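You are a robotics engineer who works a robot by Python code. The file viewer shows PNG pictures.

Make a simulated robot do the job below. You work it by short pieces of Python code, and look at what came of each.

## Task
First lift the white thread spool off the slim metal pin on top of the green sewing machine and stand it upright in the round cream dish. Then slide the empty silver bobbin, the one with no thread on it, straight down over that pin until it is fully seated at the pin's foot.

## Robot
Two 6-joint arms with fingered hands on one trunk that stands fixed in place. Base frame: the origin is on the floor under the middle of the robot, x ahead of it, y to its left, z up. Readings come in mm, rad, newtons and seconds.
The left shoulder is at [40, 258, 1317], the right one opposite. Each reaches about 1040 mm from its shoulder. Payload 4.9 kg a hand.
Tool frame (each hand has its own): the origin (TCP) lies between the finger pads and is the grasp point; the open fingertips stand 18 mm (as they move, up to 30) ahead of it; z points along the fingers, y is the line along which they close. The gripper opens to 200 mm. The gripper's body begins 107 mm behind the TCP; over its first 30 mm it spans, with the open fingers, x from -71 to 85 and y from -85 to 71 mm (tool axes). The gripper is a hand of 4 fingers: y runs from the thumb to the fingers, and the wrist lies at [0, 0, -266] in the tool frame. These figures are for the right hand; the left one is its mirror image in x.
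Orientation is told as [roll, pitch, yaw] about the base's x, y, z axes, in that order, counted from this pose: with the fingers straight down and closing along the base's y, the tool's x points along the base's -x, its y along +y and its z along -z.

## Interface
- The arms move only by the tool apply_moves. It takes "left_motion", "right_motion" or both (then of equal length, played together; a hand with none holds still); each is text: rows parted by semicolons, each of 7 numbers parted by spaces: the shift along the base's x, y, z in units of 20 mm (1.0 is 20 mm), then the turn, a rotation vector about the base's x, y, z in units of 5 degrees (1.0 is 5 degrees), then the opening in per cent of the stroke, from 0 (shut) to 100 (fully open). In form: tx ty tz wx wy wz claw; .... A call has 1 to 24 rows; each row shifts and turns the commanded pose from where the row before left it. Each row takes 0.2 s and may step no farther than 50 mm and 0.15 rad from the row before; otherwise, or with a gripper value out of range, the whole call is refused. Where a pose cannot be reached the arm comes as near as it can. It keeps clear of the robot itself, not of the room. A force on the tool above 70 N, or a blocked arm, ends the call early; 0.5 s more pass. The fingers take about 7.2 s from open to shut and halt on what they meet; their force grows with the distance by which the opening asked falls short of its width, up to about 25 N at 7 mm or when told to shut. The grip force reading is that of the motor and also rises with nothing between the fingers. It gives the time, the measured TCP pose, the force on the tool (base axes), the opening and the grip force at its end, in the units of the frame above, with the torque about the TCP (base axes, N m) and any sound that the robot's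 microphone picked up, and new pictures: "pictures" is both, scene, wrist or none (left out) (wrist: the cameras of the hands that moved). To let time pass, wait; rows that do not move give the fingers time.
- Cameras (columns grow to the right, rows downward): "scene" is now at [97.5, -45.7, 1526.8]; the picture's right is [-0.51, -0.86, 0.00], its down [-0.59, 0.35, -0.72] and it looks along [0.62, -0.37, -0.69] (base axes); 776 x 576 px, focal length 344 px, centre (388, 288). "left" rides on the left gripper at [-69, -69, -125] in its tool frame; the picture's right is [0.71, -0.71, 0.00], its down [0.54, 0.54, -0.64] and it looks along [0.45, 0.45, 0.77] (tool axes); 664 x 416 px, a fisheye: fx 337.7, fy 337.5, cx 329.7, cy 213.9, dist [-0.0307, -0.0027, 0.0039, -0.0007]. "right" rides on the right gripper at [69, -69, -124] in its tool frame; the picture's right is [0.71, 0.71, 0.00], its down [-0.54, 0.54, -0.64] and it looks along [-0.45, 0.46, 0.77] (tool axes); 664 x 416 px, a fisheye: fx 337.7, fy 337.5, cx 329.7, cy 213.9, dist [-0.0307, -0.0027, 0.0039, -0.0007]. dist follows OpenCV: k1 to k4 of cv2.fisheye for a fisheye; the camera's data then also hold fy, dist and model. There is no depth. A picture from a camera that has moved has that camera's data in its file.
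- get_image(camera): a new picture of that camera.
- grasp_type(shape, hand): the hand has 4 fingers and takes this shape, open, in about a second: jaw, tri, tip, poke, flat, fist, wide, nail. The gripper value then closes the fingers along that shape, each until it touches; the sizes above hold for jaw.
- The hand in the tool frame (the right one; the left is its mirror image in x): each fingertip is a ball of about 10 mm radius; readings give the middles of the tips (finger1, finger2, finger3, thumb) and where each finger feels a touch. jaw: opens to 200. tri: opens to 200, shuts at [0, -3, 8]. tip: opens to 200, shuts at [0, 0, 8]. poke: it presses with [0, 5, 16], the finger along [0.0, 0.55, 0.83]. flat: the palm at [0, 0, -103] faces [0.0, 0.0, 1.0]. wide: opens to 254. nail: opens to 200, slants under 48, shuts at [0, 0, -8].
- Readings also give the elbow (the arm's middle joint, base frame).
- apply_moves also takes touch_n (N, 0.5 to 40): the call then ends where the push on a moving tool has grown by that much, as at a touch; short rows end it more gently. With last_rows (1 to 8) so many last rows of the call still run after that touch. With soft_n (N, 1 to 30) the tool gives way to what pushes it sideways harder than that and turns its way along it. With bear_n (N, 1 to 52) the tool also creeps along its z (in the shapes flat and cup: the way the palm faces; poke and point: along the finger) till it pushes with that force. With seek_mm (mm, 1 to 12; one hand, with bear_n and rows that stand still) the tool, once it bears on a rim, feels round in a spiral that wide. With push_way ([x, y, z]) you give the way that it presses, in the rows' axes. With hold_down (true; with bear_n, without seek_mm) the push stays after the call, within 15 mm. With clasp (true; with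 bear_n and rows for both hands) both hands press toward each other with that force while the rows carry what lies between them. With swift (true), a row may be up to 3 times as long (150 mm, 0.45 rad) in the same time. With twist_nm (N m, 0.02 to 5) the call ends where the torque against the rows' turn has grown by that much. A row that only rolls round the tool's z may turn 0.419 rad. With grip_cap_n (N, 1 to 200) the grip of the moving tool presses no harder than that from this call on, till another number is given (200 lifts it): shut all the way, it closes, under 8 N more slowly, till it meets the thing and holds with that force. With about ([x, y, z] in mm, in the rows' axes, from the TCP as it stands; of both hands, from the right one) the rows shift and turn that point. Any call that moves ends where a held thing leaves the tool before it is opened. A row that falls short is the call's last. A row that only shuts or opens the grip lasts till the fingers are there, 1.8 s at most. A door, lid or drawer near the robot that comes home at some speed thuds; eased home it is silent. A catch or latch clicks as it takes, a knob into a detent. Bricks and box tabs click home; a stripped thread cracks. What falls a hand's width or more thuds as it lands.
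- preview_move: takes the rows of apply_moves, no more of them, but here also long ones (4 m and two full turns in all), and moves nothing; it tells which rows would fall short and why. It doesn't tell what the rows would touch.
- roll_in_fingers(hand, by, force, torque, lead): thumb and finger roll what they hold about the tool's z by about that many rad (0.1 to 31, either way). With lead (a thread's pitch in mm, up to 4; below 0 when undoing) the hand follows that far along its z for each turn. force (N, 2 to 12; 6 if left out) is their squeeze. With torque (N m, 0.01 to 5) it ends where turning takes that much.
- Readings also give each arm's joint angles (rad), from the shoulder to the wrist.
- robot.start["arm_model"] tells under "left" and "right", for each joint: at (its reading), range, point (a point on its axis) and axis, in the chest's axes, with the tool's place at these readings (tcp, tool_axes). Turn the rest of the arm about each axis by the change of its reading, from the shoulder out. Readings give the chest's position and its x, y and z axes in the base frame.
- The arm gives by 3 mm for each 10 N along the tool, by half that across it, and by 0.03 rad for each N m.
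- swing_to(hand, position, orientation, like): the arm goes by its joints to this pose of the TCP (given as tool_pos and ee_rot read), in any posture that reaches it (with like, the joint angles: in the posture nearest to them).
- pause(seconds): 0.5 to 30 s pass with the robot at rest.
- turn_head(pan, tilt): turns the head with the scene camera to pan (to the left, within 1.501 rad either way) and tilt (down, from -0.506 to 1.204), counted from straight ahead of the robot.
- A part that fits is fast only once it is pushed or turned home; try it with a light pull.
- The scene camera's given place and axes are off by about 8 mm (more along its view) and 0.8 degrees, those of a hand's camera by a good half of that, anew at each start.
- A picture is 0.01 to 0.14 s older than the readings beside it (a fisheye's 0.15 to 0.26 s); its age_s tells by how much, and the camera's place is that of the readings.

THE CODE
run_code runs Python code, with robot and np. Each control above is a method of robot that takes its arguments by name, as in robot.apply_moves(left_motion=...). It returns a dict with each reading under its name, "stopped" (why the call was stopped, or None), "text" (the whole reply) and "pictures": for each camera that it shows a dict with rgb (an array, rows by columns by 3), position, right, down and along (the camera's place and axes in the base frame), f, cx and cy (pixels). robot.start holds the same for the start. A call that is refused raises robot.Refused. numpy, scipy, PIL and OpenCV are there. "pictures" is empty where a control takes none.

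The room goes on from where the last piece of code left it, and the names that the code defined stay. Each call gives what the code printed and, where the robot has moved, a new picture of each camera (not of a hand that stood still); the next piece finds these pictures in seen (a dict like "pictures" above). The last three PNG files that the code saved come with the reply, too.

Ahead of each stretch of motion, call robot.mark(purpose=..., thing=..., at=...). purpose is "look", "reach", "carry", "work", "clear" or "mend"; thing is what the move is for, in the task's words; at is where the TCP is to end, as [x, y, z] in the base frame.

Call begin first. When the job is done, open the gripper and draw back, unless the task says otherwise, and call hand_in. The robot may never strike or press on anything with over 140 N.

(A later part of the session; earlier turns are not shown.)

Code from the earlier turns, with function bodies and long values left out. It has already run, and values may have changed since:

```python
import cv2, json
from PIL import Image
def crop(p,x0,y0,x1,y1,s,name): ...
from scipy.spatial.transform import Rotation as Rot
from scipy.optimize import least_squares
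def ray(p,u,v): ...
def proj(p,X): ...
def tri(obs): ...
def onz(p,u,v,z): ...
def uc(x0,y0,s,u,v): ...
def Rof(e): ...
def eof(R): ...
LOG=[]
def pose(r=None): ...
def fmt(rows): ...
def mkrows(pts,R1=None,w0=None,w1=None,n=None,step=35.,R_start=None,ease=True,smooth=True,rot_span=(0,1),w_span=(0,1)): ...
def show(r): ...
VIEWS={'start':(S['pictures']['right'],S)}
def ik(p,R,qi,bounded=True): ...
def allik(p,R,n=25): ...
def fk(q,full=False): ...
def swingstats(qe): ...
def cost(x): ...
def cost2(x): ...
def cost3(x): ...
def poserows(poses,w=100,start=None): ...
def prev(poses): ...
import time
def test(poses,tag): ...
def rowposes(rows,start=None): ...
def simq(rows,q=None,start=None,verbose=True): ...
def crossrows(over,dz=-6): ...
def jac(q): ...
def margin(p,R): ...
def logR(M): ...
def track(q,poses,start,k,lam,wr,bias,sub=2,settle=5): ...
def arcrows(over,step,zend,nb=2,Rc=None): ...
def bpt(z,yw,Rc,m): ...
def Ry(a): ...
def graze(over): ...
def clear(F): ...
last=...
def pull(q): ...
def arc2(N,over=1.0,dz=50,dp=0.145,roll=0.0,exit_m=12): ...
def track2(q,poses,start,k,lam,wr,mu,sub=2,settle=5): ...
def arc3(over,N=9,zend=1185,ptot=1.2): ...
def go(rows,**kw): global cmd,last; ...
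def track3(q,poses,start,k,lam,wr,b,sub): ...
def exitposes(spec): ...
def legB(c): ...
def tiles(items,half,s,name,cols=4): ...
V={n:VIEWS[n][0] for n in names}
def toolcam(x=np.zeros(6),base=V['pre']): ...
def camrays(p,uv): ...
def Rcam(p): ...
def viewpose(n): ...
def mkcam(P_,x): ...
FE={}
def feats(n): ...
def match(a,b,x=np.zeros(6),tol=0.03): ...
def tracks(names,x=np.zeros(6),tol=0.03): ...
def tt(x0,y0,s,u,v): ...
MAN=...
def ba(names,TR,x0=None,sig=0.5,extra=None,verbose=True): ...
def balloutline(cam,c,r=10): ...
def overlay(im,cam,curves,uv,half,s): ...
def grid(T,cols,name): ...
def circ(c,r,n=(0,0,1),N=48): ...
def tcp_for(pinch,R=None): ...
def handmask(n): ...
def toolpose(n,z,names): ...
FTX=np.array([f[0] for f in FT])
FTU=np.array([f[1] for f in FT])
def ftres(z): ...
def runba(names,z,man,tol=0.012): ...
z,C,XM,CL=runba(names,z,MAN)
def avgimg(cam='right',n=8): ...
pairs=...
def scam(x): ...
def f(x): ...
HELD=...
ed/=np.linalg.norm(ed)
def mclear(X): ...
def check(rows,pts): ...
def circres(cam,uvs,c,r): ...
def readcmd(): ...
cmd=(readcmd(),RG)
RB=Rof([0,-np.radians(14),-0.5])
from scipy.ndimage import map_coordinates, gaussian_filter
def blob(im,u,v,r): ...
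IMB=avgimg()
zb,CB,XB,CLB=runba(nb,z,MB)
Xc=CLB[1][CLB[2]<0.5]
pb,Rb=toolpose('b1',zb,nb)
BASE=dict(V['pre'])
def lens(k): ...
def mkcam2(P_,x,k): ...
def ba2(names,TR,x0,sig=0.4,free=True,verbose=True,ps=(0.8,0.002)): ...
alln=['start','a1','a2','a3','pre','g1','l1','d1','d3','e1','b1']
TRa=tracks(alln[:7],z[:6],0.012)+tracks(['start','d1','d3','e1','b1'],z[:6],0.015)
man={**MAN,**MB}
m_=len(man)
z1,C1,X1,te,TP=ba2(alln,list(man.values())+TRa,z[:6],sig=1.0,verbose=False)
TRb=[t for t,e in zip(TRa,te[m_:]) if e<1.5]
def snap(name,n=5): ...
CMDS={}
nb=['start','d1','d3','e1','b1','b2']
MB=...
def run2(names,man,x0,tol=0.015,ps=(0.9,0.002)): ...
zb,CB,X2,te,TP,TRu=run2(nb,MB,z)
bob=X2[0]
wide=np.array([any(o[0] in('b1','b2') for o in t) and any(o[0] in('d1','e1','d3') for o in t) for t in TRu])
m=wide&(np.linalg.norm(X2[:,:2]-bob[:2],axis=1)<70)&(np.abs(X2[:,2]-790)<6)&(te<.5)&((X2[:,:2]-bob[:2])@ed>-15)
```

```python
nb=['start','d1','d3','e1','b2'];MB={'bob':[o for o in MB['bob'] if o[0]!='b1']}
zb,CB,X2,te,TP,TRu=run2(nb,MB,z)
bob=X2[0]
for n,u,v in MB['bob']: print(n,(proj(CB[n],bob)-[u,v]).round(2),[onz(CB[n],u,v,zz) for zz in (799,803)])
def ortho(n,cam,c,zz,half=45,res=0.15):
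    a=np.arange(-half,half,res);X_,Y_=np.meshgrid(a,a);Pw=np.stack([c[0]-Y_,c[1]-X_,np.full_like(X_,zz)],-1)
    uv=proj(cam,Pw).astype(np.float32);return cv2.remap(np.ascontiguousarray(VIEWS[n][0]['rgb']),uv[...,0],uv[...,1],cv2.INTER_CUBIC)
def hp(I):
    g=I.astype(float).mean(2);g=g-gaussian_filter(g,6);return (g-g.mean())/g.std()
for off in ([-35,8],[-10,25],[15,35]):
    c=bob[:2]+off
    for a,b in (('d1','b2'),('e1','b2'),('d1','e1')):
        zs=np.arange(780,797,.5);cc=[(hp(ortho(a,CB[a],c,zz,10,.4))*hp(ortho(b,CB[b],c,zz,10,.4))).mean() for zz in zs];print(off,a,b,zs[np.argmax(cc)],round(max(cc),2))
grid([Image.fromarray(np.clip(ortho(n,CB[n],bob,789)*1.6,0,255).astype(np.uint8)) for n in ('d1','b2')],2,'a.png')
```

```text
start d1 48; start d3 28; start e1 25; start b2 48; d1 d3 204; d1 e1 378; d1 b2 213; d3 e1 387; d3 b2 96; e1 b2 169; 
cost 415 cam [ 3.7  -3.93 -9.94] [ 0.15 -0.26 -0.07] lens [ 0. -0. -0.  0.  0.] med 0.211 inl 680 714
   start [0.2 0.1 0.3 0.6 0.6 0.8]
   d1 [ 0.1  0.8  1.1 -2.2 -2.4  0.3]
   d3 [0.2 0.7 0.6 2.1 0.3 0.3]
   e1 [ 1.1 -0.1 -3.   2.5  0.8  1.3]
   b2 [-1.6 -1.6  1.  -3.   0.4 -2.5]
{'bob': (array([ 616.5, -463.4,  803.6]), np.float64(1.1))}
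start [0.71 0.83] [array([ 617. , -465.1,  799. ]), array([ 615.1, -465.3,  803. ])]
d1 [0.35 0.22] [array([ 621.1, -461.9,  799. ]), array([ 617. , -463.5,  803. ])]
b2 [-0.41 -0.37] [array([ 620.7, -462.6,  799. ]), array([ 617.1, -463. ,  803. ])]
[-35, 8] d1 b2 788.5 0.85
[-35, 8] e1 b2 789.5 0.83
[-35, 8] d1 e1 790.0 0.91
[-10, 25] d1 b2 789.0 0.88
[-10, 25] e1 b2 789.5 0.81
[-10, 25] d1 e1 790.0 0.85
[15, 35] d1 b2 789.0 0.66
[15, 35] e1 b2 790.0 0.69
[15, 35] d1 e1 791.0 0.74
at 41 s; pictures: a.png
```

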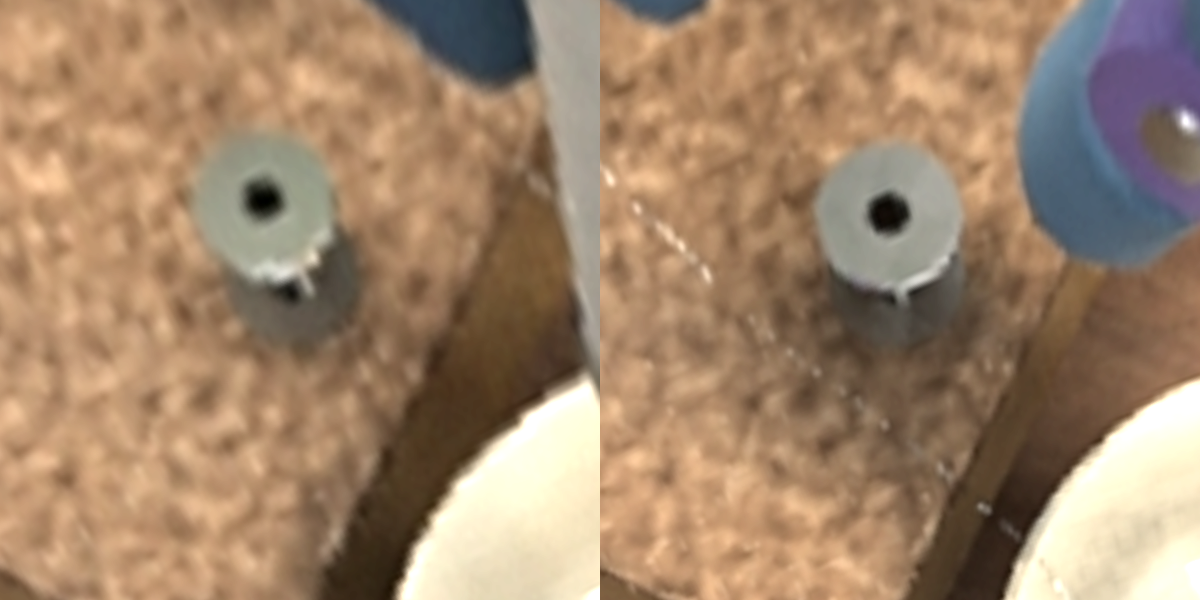

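```python
def go(rows,**kw):
    global last,cmd
    last=robot.apply_moves(right_motion=fmt(rows),**kw); LOG.append(last); show(last)
    c=rowposes(rows,start=cmd)[-1]; cmd=c
    if last['stopped'] or any('out of reach' in k for k in last) or 'bear_n' in kw or 'soft_n' in kw: cmd=(readcmd(),c[1])
    print('  cmd',cmd[0].round(1),eof(cmd[1]).round(3))
    return last
robot.mark(purpose='reach',thing='empty silver bobbin',at=[616,-461.5,808])
tg=np.array([616,-461.5,811.5])
r=go(mkrows([cmd[0],tg+[0,0,14],tg],R_start=cmd[1],w1=32,n=4))
snap('b3')
r=go([[0,0,-0.05,0,0,0,16]]*8,touch_n=2)
snap('b4');crop(VIEWS['b4'][0],270,120,400,250,8,'a.png')
```

```text
stopped None
  clock 42.5
  right_tool_pos [615.2, -463.0, 811.5]
  right_ee_rot [0.002, -0.246, -0.5]
  right_contact_force [-0.3, -0.9, 0.6]
  right_torque [0.01, 0.01, 0.0]
  right_width 34.5
  right_grasp_force 0.1
  right_fingertips [[144.9, -0.4, -11.6], [-0.1, 21.8, 5.6], [-143.0, 0.0, -11.8], [0.1, -24.6, 6.5]]
  right_joint angles [0.281, 0.428, 0.0, 1.538, 0.953, -1.957, -0.464]
  right joints allow a turn about the tool's z of [3.316, -2.443]
  cmd [ 616.  -461.5  811.5] [ 0.    -0.244 -0.5  ]
stopped stopped in row 5 (right hand): the force on the tool changed by as much as was asked; the commanded pose now lies on the row's line, as far along as the tool got
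  clock 44.0
  right_tool_pos [616.0, -460.8, 808.4]
  right_ee_rot [0.004, -0.248, -0.5]
  right_contact_force [0.0, -0.6, 1.5]
  right_torque [0.03, -0.02, -0.03]
  right_width 33.4
  right_grasp_force 0.0
  right_fingertips [[146.1, -0.4, -14.3], [-0.7, 25.1, 7.3], [-146.5, 0.0, -12.9], [-0.2, -25.8, 8.7]]
  right_joint angles [0.283, 0.424, 0.0, 1.531, 0.944, -1.95, -0.469]
  right_touch [None, [4.7, 23.5, 18.8], None, None]
  right joints allow a turn about the tool's z of [3.491, -2.443]
  stopped in row 5 (right hand) the force on the tool changed by as much as was asked; the commanded pose now lies on the row's line, as far along as the tool got
  cmd [ 615.6 -461.6  809.2] [ 0.    -0.244 -0.5  ]
at 44 s; pictures: scene, right, a.png
```

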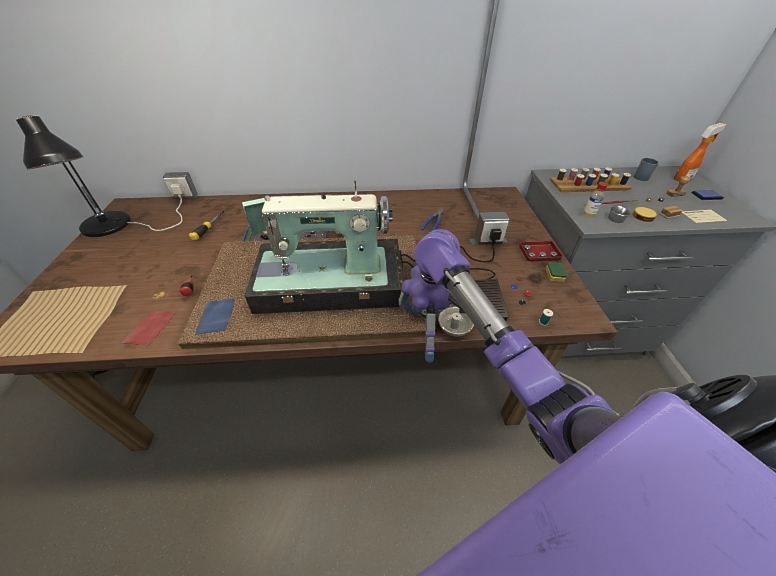

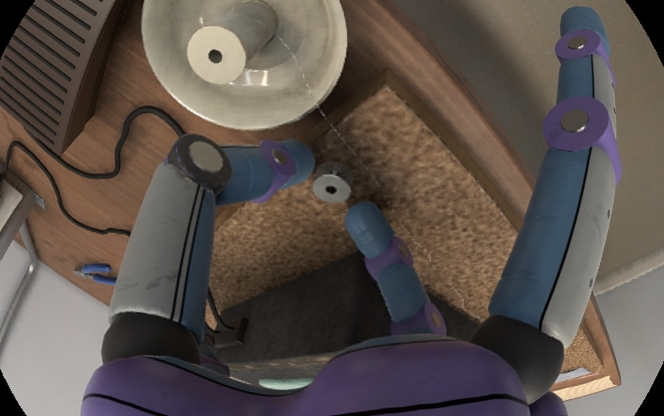

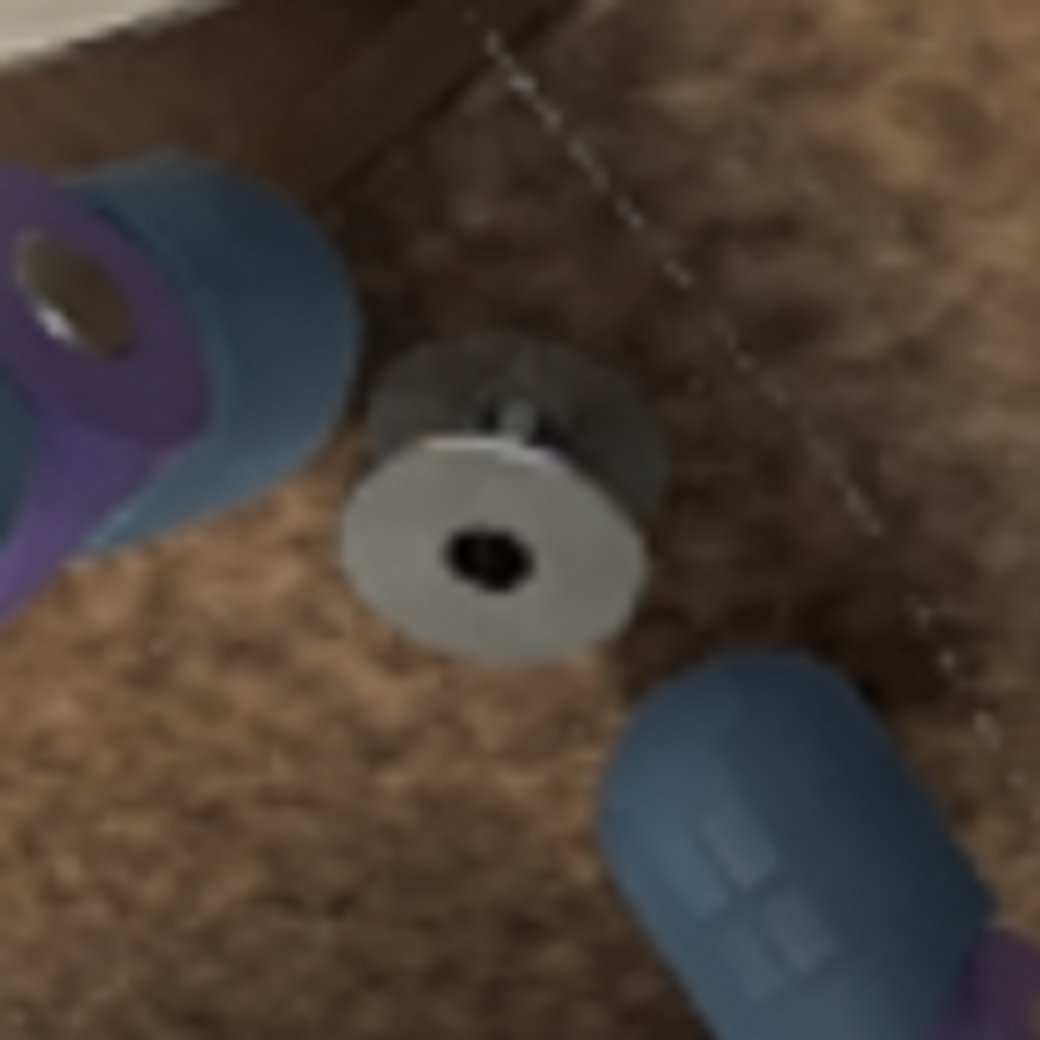

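```python
ZC=np.r_[3.86,-3.95,-10.4,np.radians([0.19,-0.31,-0.04])]
def relcam(R): return mkcam((np.zeros(3),R),ZC)
def edgepts(im,cam,c,r,n=(0,0,1),w=1.2,N=60,sel=None,mode='grad'):
    g=im.astype(float);pts=[]
    A=circ(c,r-w,n,N);B=circ(c,r+w,n,N)
    for a,b in zip(A,B):
        if sel and not sel((a+b)/2-c): continue
        t=np.linspace(0,1,41)[:,None];uv=proj(cam,a+(b-a)*t)
        pr=np.stack([map_coordinates(g[...,k],[uv[:,1],uv[:,0]],order=1) for k in range(3)],1)
        dd=pr[-4:].mean(0)-pr[:4].mean(0)
        if np.linalg.norm(dd)<18: continue
        s=np.clip((pr-pr[:4].mean(0))@dd/(dd@dd),0,1);f_=1-s.mean();pts.append(uv[0]+(uv[-1]-uv[0])*f_)
    return np.array(pts)
def fitcirc(im,cam,c,r,**kw):
    c=np.array(c,float)
    for it in range(3):
        e=edgepts(im,cam,c,r,**kw)
        s=least_squares(lambda x:circres(cam,e,np.r_[x[:2],c[2]],x[2]),[c[0],c[1],r],loss='soft_l1',f_scale=.2);c[:2]=s.x[:2];r=s.x[2]
    return c,r,np.std(s.fun)
Rn=viewpose('b4')[1];rc4=relcam(Rn);im=VIEWS['b4'][0]['rgb']
u=blob(im,330.7,189.3,9);print(u)
for zz in (-6.6,-7.6,-8.6):
    c=onz(rc4,*u,zz);h=fitcirc(im,rc4,c,2.9);o=fitcirc(im,rc4,c,10.3,sel=lambda d:d[0]>-5)
    print(zz,'hole',h,'rim',o,'tool',(Rn.T@h[0]).round(2))
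c=fitcirc(im,rc4,onz(rc4,*u,-7.6),2.9)[0];ft=np.array(last['right_fingertips'])
grid([overlay(np.clip(im*1.6,0,255).astype(np.uint8),rc4,[circ(c,10.3),circ(c-[0,0,11.7],10.3),balloutline(rc4,Rn@ft[1]),balloutline(rc4,Rn@ft[3]),circ(c,2.9,N=16)],(332,188),60,8)],1,'a.png')
```

```text
(np.float64(330.69038096392353), np.float64(189.42762493435137))
-6.6 hole (array([-0.45106319, -2.11059423, -6.6       ]), np.float64(2.73251786470689), np.float64(0.12623382680657466)) rim (array([-0.39471863, -1.94244897, -6.6       ]), np.float64(9.923130247161124), np.float64(0.22573384874868407)) tool [ 1.01 -2.09  6.54]
-7.6 hole (array([ 0.60794878, -1.99969808, -7.6       ]), np.float64(2.755241446467759), np.float64(0.12511413430658644)) rim (array([ 0.6694416 , -1.83816417, -7.6       ]), np.float64(10.000732609087171), np.float64(0.22072764611767703)) tool [ 0.41 -1.49  7.73]
-8.6 hole (array([ 1.66337661, -1.88804795, -8.6       ]), np.float64(2.776967246403504), np.float64(0.12462571037978788)) rim (array([ 1.7616501 , -1.73726335, -8.6       ]), np.float64(10.053999583462266), np.float64(0.2102312472676288)) tool [-0.19 -0.9   8.91]
at 44 s; pictures: a.png
```

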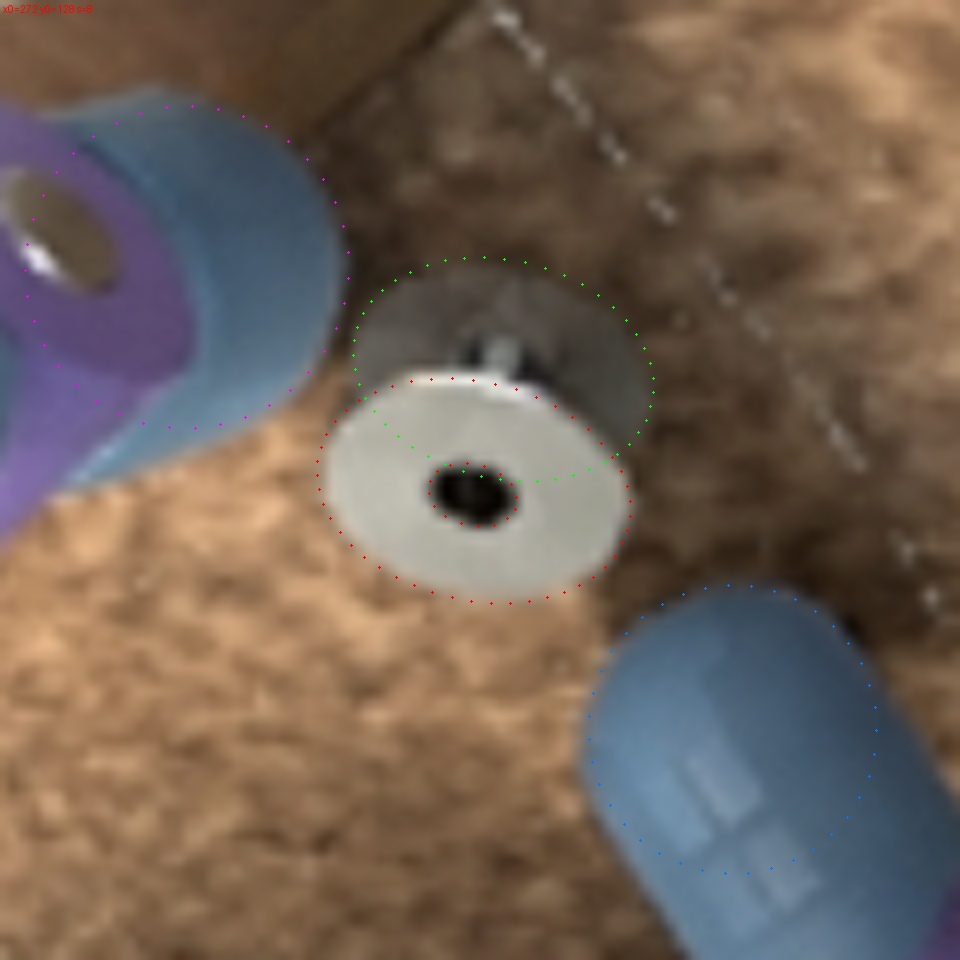

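```python
d=RB@[0.3,-0.9,0]+[0,0,0.3]
robot.mark(purpose='reach',thing='empty silver bobbin',at=[float(x) for x in cmd[0]+d])
r=go([[*(d/20),0,0,0,0],[0,0,0,0,0,0,0],[0,0,0,0,0,0,0]],grip_cap_n=7)
snap('b5');crop(VIEWS['b5'][0],270,120,400,250,8,'a.png')
```

```text
stopped None
  clock 45.0
  right_tool_pos [615.0, -461.9, 810.1]
  right_ee_rot [0.004, -0.246, -0.5]
  right_contact_force [0.0, 1.1, 1.1]
  right_torque [0.04, -0.03, 0.0]
  right_width 16.1
  right_grasp_force 7.2
  right_fingertips [[146.1, 0.1, -12.4], [-1.7, 16.7, 7.4], [-145.6, 0.3, -12.8], [1.2, -19.8, 8.2]]
  right_joint angles [0.279, 0.428, 0.0, 1.536, 0.951, -1.951, -0.466]
  left_mean force [-0.06, 0.11, -0.6]
  right_mean force [0.73, 0.9, 2.76]
  right_touch [None, [1.4, 11.5, 12.5], None, [0.0, -12.4, 9.7]]
  right joints allow a turn about the tool's z of [3.316, -2.443]
  cmd [ 615.  -462.2  809.4] [ 0.    -0.244 -0.5  ]
at 45 s; pictures: scene, right, a.png
```

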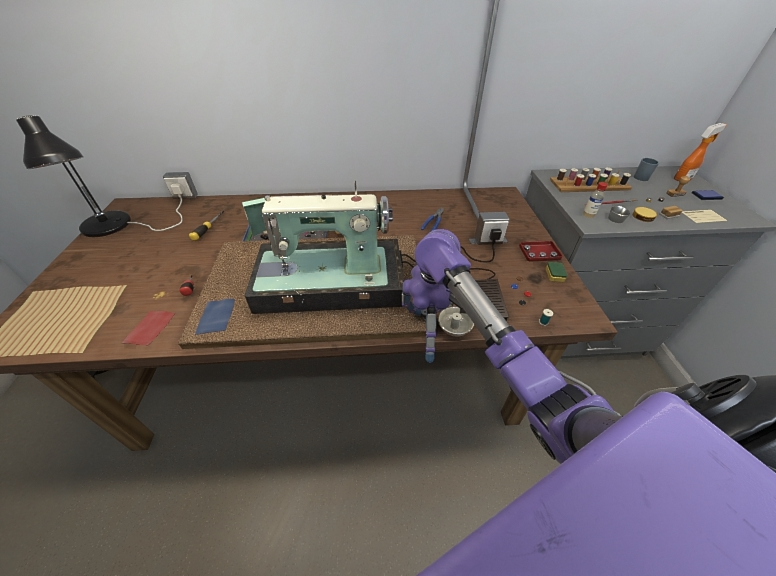

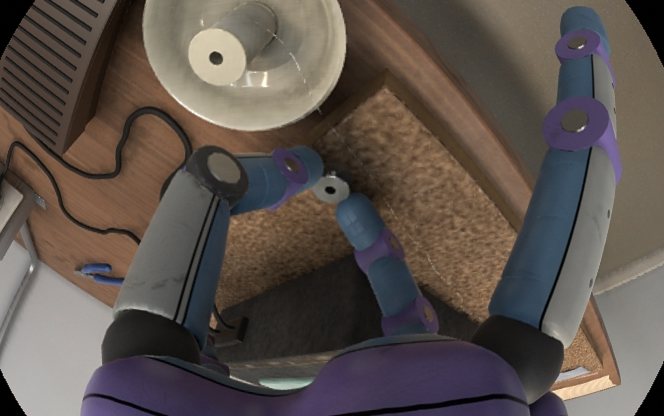

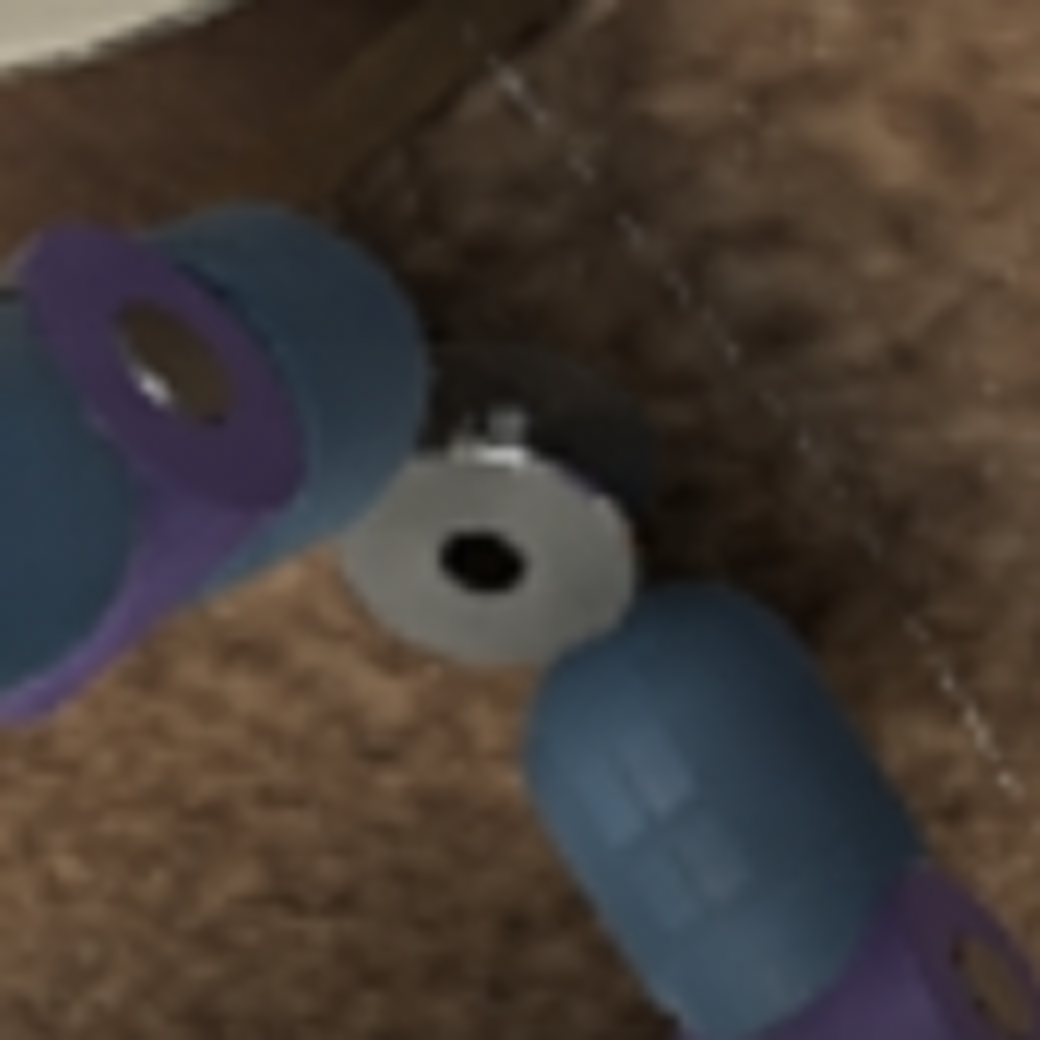

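```python
robot.mark(purpose='carry',thing='empty silver bobbin',at=[820,-364,1165])
r=go([[0,0,0.2,0,0,0,0],[0,0,0.4,0,0,0,0],[0,0,0.7,0,0,0,0],[0,0,0.7,0,0,0,0]])
snap('h1');HELD|={'b5','h1'};crop(VIEWS['h1'][0],290,145,375,230,12,'a.png')
```

```text
stopped None
  clock 46.3
  right_tool_pos [613.9, -461.5, 849.9]
  right_ee_rot [0.002, -0.248, -0.5]
  right_contact_force [0.1, -0.9, -0.3]
  right_torque [0.01, 0.0, 0.0]
  right_width 16.5
  right_grasp_force 3.5
  right_fingertips [[132.2, 0.4, -1.5], [-0.4, 16.7, 7.7], [-130.2, 0.2, -0.8], [0.2, -18.8, 7.5]]
  right_joint angles [0.3, 0.456, 0.0, 1.602, 1.044, -2.075, -0.382]
  right_touch [None, [0.3, 8.8, 8.5], None, [-0.9, -10.7, 9.4]]
  right joints allow a turn about the tool's z of [3.316, -2.618]
  cmd [ 615.  -462.2  849.4] [ 0.    -0.244 -0.5  ]
at 46 s; pictures: scene, right, a.png
```

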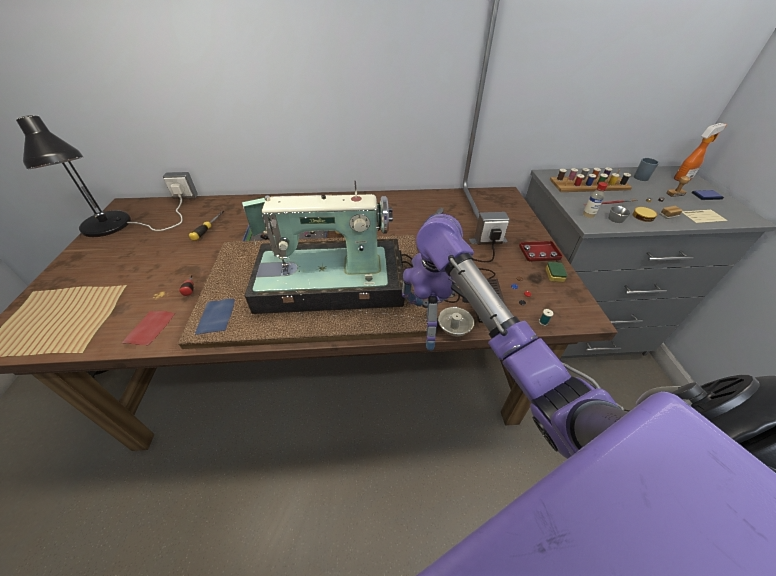

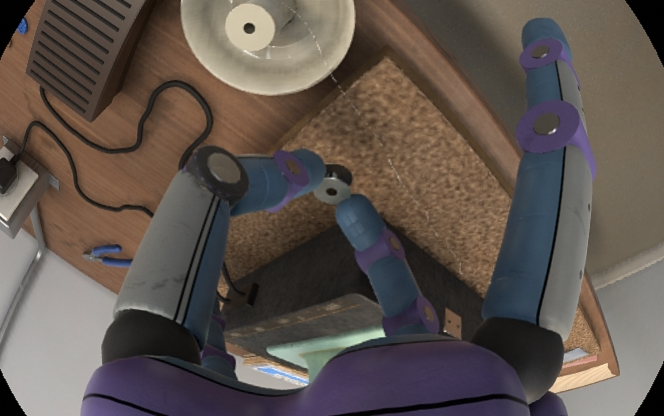

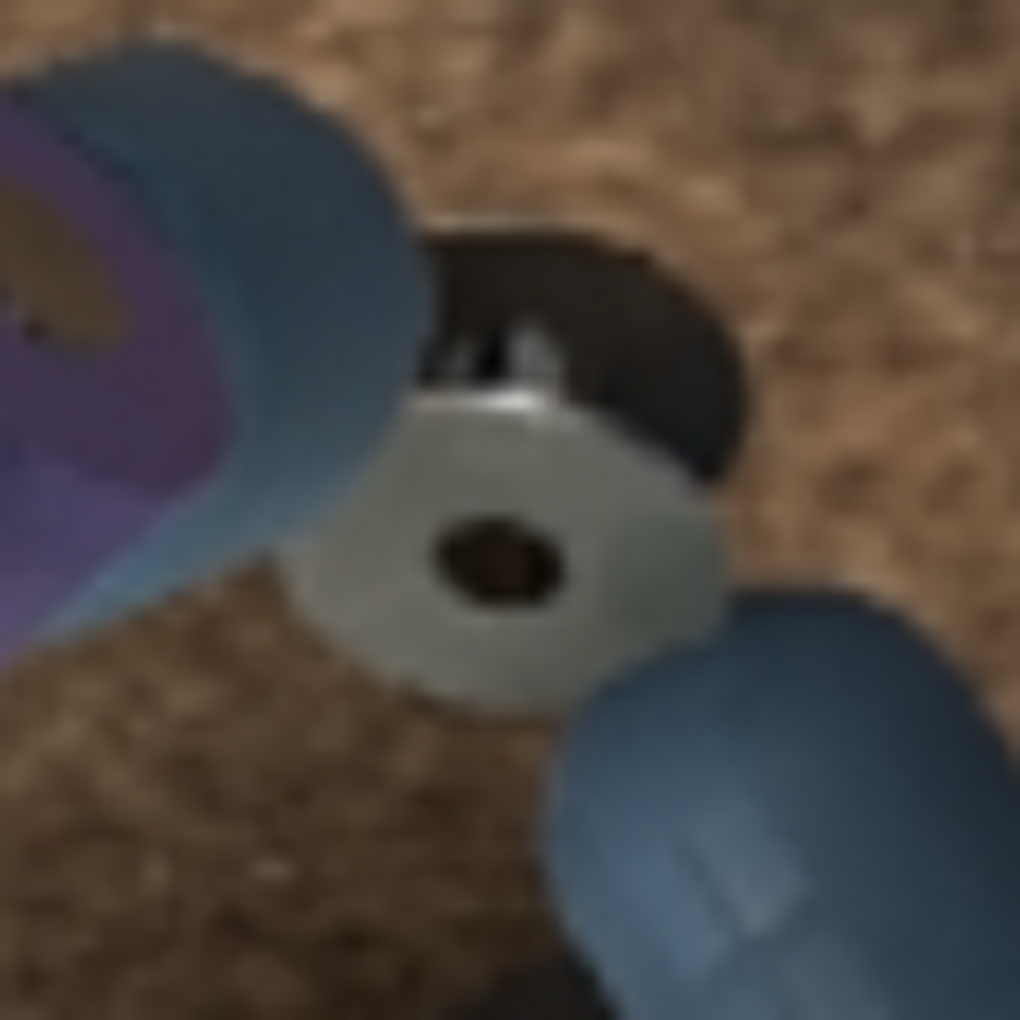

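```python
tgt=np.array([812,-408,1183.])
rows=mkrows([cmd[0],[625,-520,960],[745,-600,1130],[790,-480,1200],tgt],R_start=cmd[1],w1=0,n=18)
check(rows,[[114,0,17],[-114,0,17],[-140,0,5],[0,-35,8],[0,35,8],[0,0,20]])
t=robot.preview_move(right_motion=fmt(rows))['text'];print(t,max(np.linalg.norm(r_[:3])*20 for r_ in rows))
```

```text
[ 616. -467.  858.] [ 0.31  0.47  0.    1.6   1.07 -2.09 -0.37] 0.0 [ 62. 267.   3.] 216
[ 618. -474.  872.] [ 0.33  0.49  0.    1.6   1.1  -2.12 -0.36] 0.0 [ 59. 261.   0.] 209
[ 623. -483.  890.] [ 0.36  0.51  0.    1.59  1.15 -2.16 -0.34] 0.0 [ 57. 253.   9.] 202
[ 630. -493.  912.] [ 0.41  0.53  0.    1.58  1.2  -2.21 -0.32] 0.0 [ 56. 245.  31.] 198
[ 639. -503.  937.] [ 0.46  0.55  0.    1.55  1.24 -2.26 -0.3 ] 0.0 [ 55. 238.  57.] 198
[ 651. -513.  964.] [ 0.54  0.55  0.    1.51  1.28 -2.32 -0.29] 0.0 [ 56. 225.  84.] 204
[ 666. -522.  993.] [ 0.62  0.55  0.    1.46  1.3  -2.39 -0.28] 0.0 [ 58. 206. 101.] 216
[ 682. -529. 1024.] [ 0.72  0.53  0.    1.39  1.31 -2.44 -0.28] 0.0 [ 57. 187. 120.] 236
[ 700. -532. 1055.] [ 0.82  0.5   0.    1.31  1.3  -2.5  -0.28] 0.0 [ 52. 170. 144.] 262
[ 719. -530. 1086.] [ 0.92  0.47  0.    1.23  1.26 -2.53 -0.29] 0.0 [ 43. 155. 170.] 296
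[ 738. -523. 1114.] [ 1.02  0.42  0.    1.14  1.21 -2.54 -0.3 ] 0.0 [ 29. 140. 197.] 313
[ 756. -511. 1140.] [ 1.12  0.38  0.    1.05  1.14 -2.54 -0.32] 0.0 [ 31. 121. 221.] 325
[ 773. -493. 1160.] [ 1.2   0.33  0.    0.96  1.08 -2.52 -0.33] 0.0 [ 23. 100. 241.] 343
[ 786. -472. 1174.] [ 1.25  0.29  0.    0.9   1.02 -2.5  -0.34] 0.0 [ 29.  80. 255.] 364
[ 797. -451. 1182.] [ 1.29  0.25  0.    0.85  0.97 -2.48 -0.33] 0.0 [ 37.  63. 263.] 385
[ 804. -432. 1185.] [ 1.31  0.22  0.    0.82  0.94 -2.46 -0.33] 0.0 [ 40.  50. 266.] 404
[ 809. -417. 1185.] [ 1.32  0.19  0.    0.81  0.91 -2.44 -0.32] 0.0 [ 40.  42. 266.] 419
[ 812. -408. 1183.] [ 1.32  0.18  0.    0.8   0.9  -2.43 -0.32] 0.0 [ 39.  38. 264.] 428
every row is in reach
right fingertips at the last pose, as now bent (base frame): [[700.0, -347.0, 1153.0], [823.0, -395.0, 1176.0], [923.0, -468.0, 1217.0], [805.0, -426.0, 1175.0]] 35.9943966196223
at 46 s; pictures: scene
```

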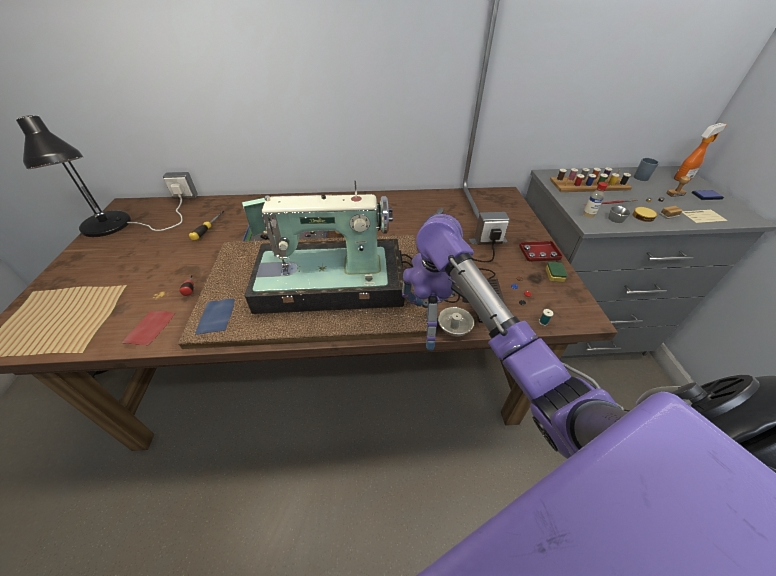

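```python
robot.mark(purpose='carry',thing='empty silver bobbin',at=[820,-364,1168])
r=go(rows);snap('p1');HELD|={'p1','p2'}
crop(VIEWS['p1'][0],290,100,440,250,7,'a.png')
if not r['stopped'] and r['right_width']>13:
    r=go(mkrows([cmd[0],[818,-372,1182],[820,-363.5,1169]],R_start=cmd[1],w1=0,n=5));snap('p2')
    crop(VIEWS['p2'][0],285,85,420,220,8,'b.png')
```

```text
stopped None
  clock 50.4
  right_tool_pos [812.3, -408.6, 1182.5]
  right_ee_rot [0.001, -0.245, -0.497]
  right_contact_force [-0.4, -0.7, -0.3]
  right_torque [0.0, 0.02, -0.03]
  right_width 17.2
  right_grasp_force 2.8
  right_fingertips [[136.0, 0.0, -5.0], [0.3, 18.4, 7.7], [-130.2, 0.2, -0.8], [0.2, -18.5, 8.0]]
  right_joint angles [1.326, 0.178, 0.0, 0.794, 0.894, -2.428, -0.326]
  right_touch [None, [0.9, 10.1, 8.9], None, [-0.3, -11.0, 7.7]]
  right joints allow a turn about the tool's z of [3.316, -2.618]
  cmd [ 812. -408. 1183.] [ 0.    -0.244 -0.5  ]
stopped None
  clock 51.8
  right_tool_pos [819.5, -365.1, 1169.8]
  right_ee_rot [0.003, -0.243, -0.498]
  right_contact_force [-0.2, -0.6, -0.1]
  right_torque [0.02, -0.01, 0.0]
  right_width 17.5
  right_grasp_force 2.9
  right_fingertips [[136.0, 0.0, -5.0], [-1.4, 17.8, 8.1], [-130.2, 0.2, -0.8], [0.2, -18.5, 8.0]]
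  right_joint angles [1.304, 0.112, 0.0, 0.808, 0.853, -2.412, -0.286]
  right_touch [None, [0.9, 9.8, 9.0], None, [-0.1, -10.9, 7.8]]
  right joints allow a turn about the tool's z of [3.142, -2.618]
  cmd [ 820.  -363.5 1169. ] [ 0.    -0.244 -0.5  ]
at 52 s; pictures: scene, right, a.png, b.png
```

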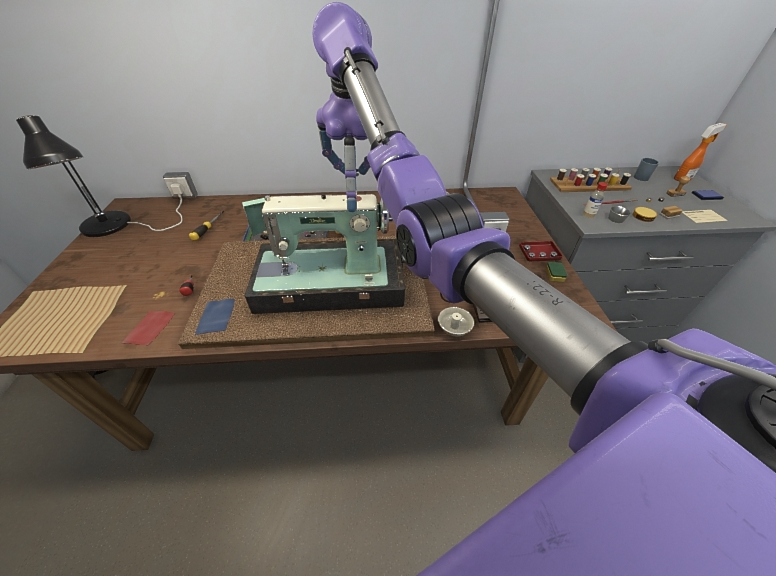

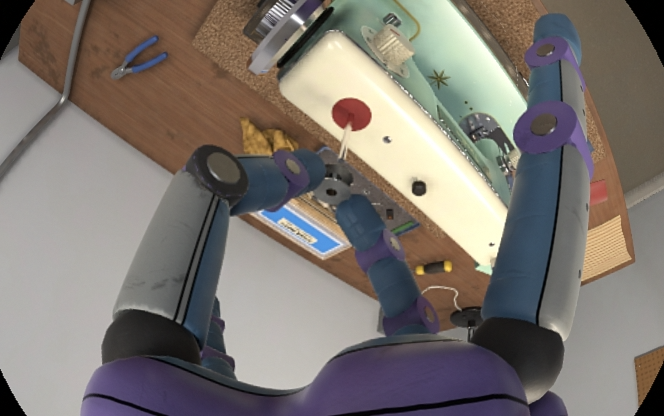

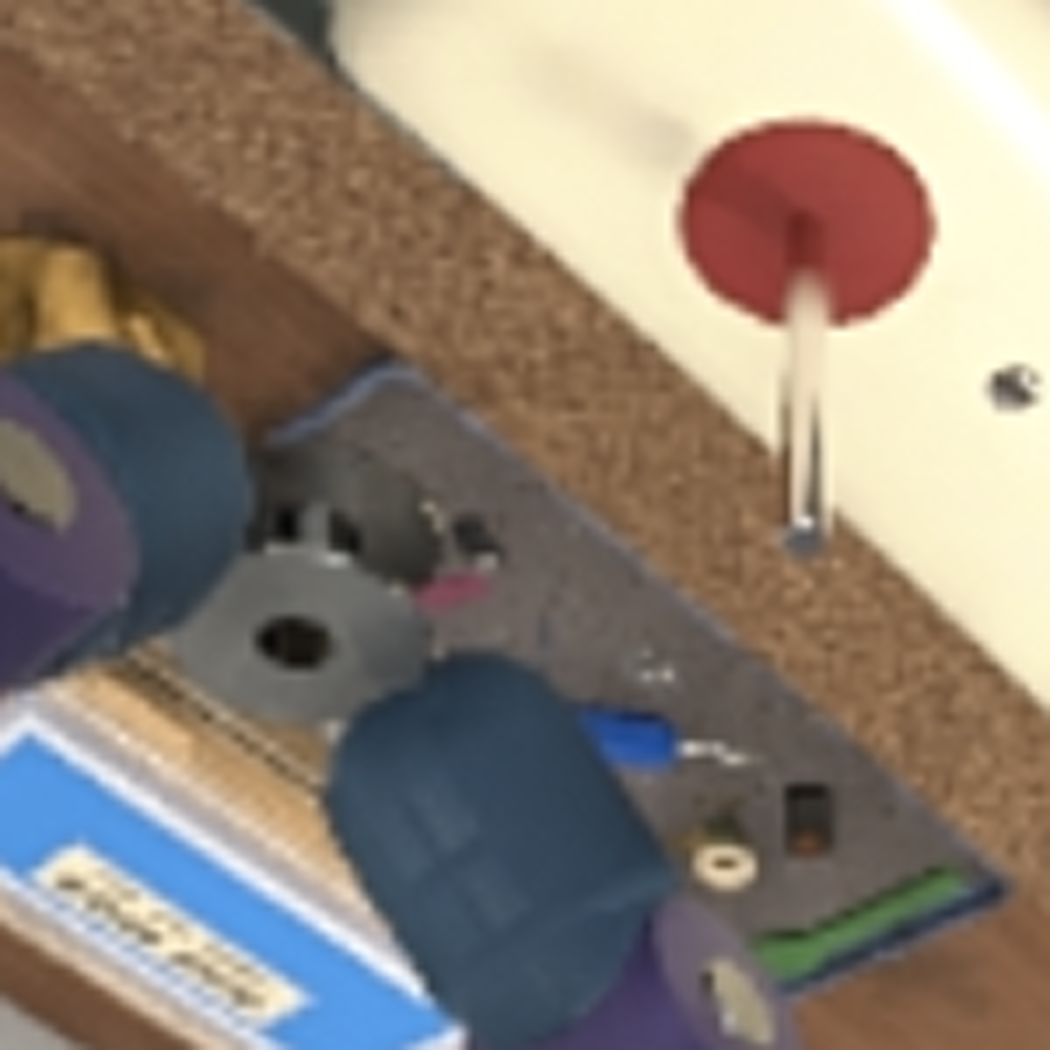

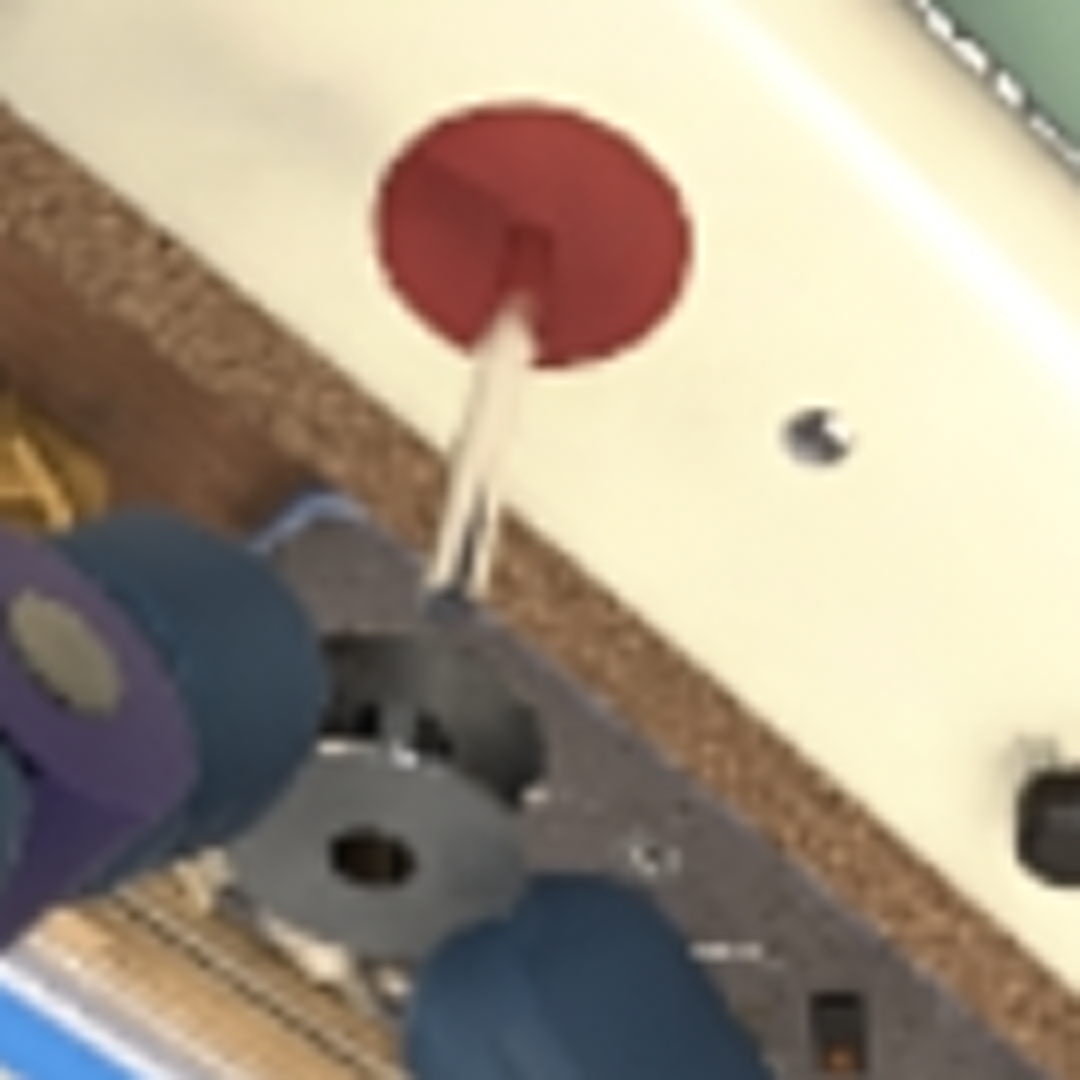

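```python
MP=dict(MAN);felt=[]
for n in ('l1','p1','p2'):
    cam=mkcam(viewpose(n),ZC);im=VIEWS[n][0]['rgb'];I=im.astype(int)
    u0=proj(cam,[821.5,-366,1087.5]);yy,xx=np.nonzero((I[...,0]-I[...,1]>50));k=np.hypot(xx-u0[0],yy-u0[1])<26
    c=onz(cam,xx[k].mean(),yy[k].mean(),1087.5)
    c,r_,sd=fitcirc(im,cam,c,14,w=2,sel=lambda d:d[0]<11.5);print(n,c.round(2),round(r_,2),round(sd,2));felt.append((n,*proj(cam,c)))
MP['felt']=felt
MP['tip']=[('p1',*tt(290,100,7,805,538)),('p2',*tt(285,85,8,453,602)),('g1',*tt(250,110,6,478,630)),('g2',*tt(250,110,6,445,682)),('pre',*tt(324,131,9,577-396,698-396))]
MP['hole']=MAN['hole']+[('p1',*tt(290,100,7,1015,385)),('p2',*tt(285,85,8,820,435)),('l1',*tt(260,70,6,802,330)),('g2',*tt(250,110,6,812,443))]
npn=['start','a1','a2','a3','pre','g1','g2','l1','p1','p2']
zp,CP,X2,te,TP,TRu=run2(npn,MP,ZC,tol=0.012)
XP=dict(zip(MP,X2));print('tool p2',TP['p2'][0],eof(TP['p2'][1]));print({k:(XP[k]-TP['p2'][0]).round(2) for k in ('felt','tip','top')})
print('g2 tool',TP['g2'][0],'tip rel g2',XP['tip']-TP['g2'][0])
```

```text
l1 [ 822.2  -365.59 1087.5 ] 13.83 0.11
p1 [ 820.89 -366.48 1087.5 ] 13.67 0.13
p2 [ 820.41 -364.87 1087.5 ] 13.66 0.11
start a1 28; start a2 34; start a3 114; start pre 76; start g1 62; start g2 43; start l1 42; start p1 48; start p2 52; a1 a2 281; a1 a3 187; a1 pre 62; a1 g1 26; a1 g2 23; a1 l1 21; a1 p1 19; a1 p2 24; a2 a3 295; a2 pre 78; a2 g1 26; a2 g2 25; a2 l1 22; a2 p1 20; a2 p2 21; a3 pre 122; a3 g1 51; a3 g2 55; a3 l1 49; a3 p1 53; a3 p2 55; pre g1 332; pre g2 297; pre l1 276; pre p1 220; pre p2 263; g1 g2 775; g1 l1 351; g1 p1 328; g1 p2 407; g2 l1 353; g2 p1 326; g2 p2 426; l1 p1 341; l1 p2 601; p1 p2 469; 
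cost 1021 cam [  3.76  -4.22 -10.3 ] [ 0.15 -0.25  0.06] lens [ 0. -0.  0. -0.  0.] med 0.176 inl 1746 1816
   start [0.5 0.8 0.7 1.  0.1 0.9]
   a1 [-0.8  0.1 -0.8  1.4  2.8 -0.1]
   a2 [-0.2  0.1 -0.2  0.7  0.7  0.6]
   a3 [ 0.2 -0.2 -1.   2.1 -0.   0.7]
   pre [ 0.5  0.7  0.2 -0.2  0.3 -0.6]
   g1 [ 0.5 -0.5  0.  -4.  -5.   0.7]
   g2 [ 0.  -0.8 -0.1  0.1 -0.2 -0.2]
   l1 [ 0.1  0.2 -1.   0.3  1.4  0.9]
   p1 [-0.5  0.1  1.1  0.6  0.7 -0.2]
   p2 [-0.1 -0.6  1.2 -0.9 -0.6 -1.2]
{'top': (array([ 821.6, -365.6, 1128.9]), np.float64(0.51)), 'hole': (array([ 832.4, -334.7, 1085.5]), np.float64(0.63)), 'star': (array([ 859.2, -258.7,  869.1]), np.float64(0.35)), 'felt': (array([ 822.9, -365.2, 1084.9]), np.float64(0.29)), 'tip': (array([ 822.3, -365.2, 1135.1]), np.float64(0.67))}
tool p2 [ 818.89224105 -364.98013815 1170.76485504] [ 0.00184421 -0.24432941 -0.49890879]
{'felt': array([  4.01,  -0.2 , -85.82]), 'tip': array([  3.38,  -0.24, -35.66]), 'top': array([  2.75,  -0.57, -41.87])}
g2 tool [ 819.66845437 -364.43161479 1122.29832603] tip rel g2 [ 2.60715127 -0.79136664 12.80395871]
at 52 s; pictures: none, as the robot has not moved
```

```python
T=[]
rcm=mkcam((np.zeros(3),TP['p2'][1]),zp[:6])
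for n in ('b4','b5','h1','p1','p2'):
    im=VIEWS[n][0]['rgb'];u=blob(im,331,191,9);zz=-7.9 if n=='b4' else -8.3
    c,r_,sd=fitcirc(im,rcm,onz(rcm,*u,zz),2.85);print(n,np.round(u,2),c.round(2),round(r_,2),round(sd,2))
    if n!='b5': T.append(overlay(np.clip(255*(im/255.)**.7*1.1,0,255).astype(np.uint8),rcm,[circ(c,10.1),circ(c-[0,0,11.4],10.1),circ(c,2.85,N=16)],(333,183),27,11))
grid(T,2,'a.png')
```

```text
b4 [330.69 189.43] [ 0.85 -2.03 -7.9 ] 2.76 0.13
b5 [329.81 189.77] [ 1.74 -2.29 -8.3 ] 2.76 0.08
h1 [331.22 191.48] [ 2.64 -1.32 -8.3 ] 2.81 0.1
p1 [331.54 191.36] [ 2.47 -1.13 -8.3 ] 2.76 0.14
p2 [330.85 191.87] [ 2.98 -1.31 -8.3 ] 2.74 0.17
at 52 s; pictures: a.png
```

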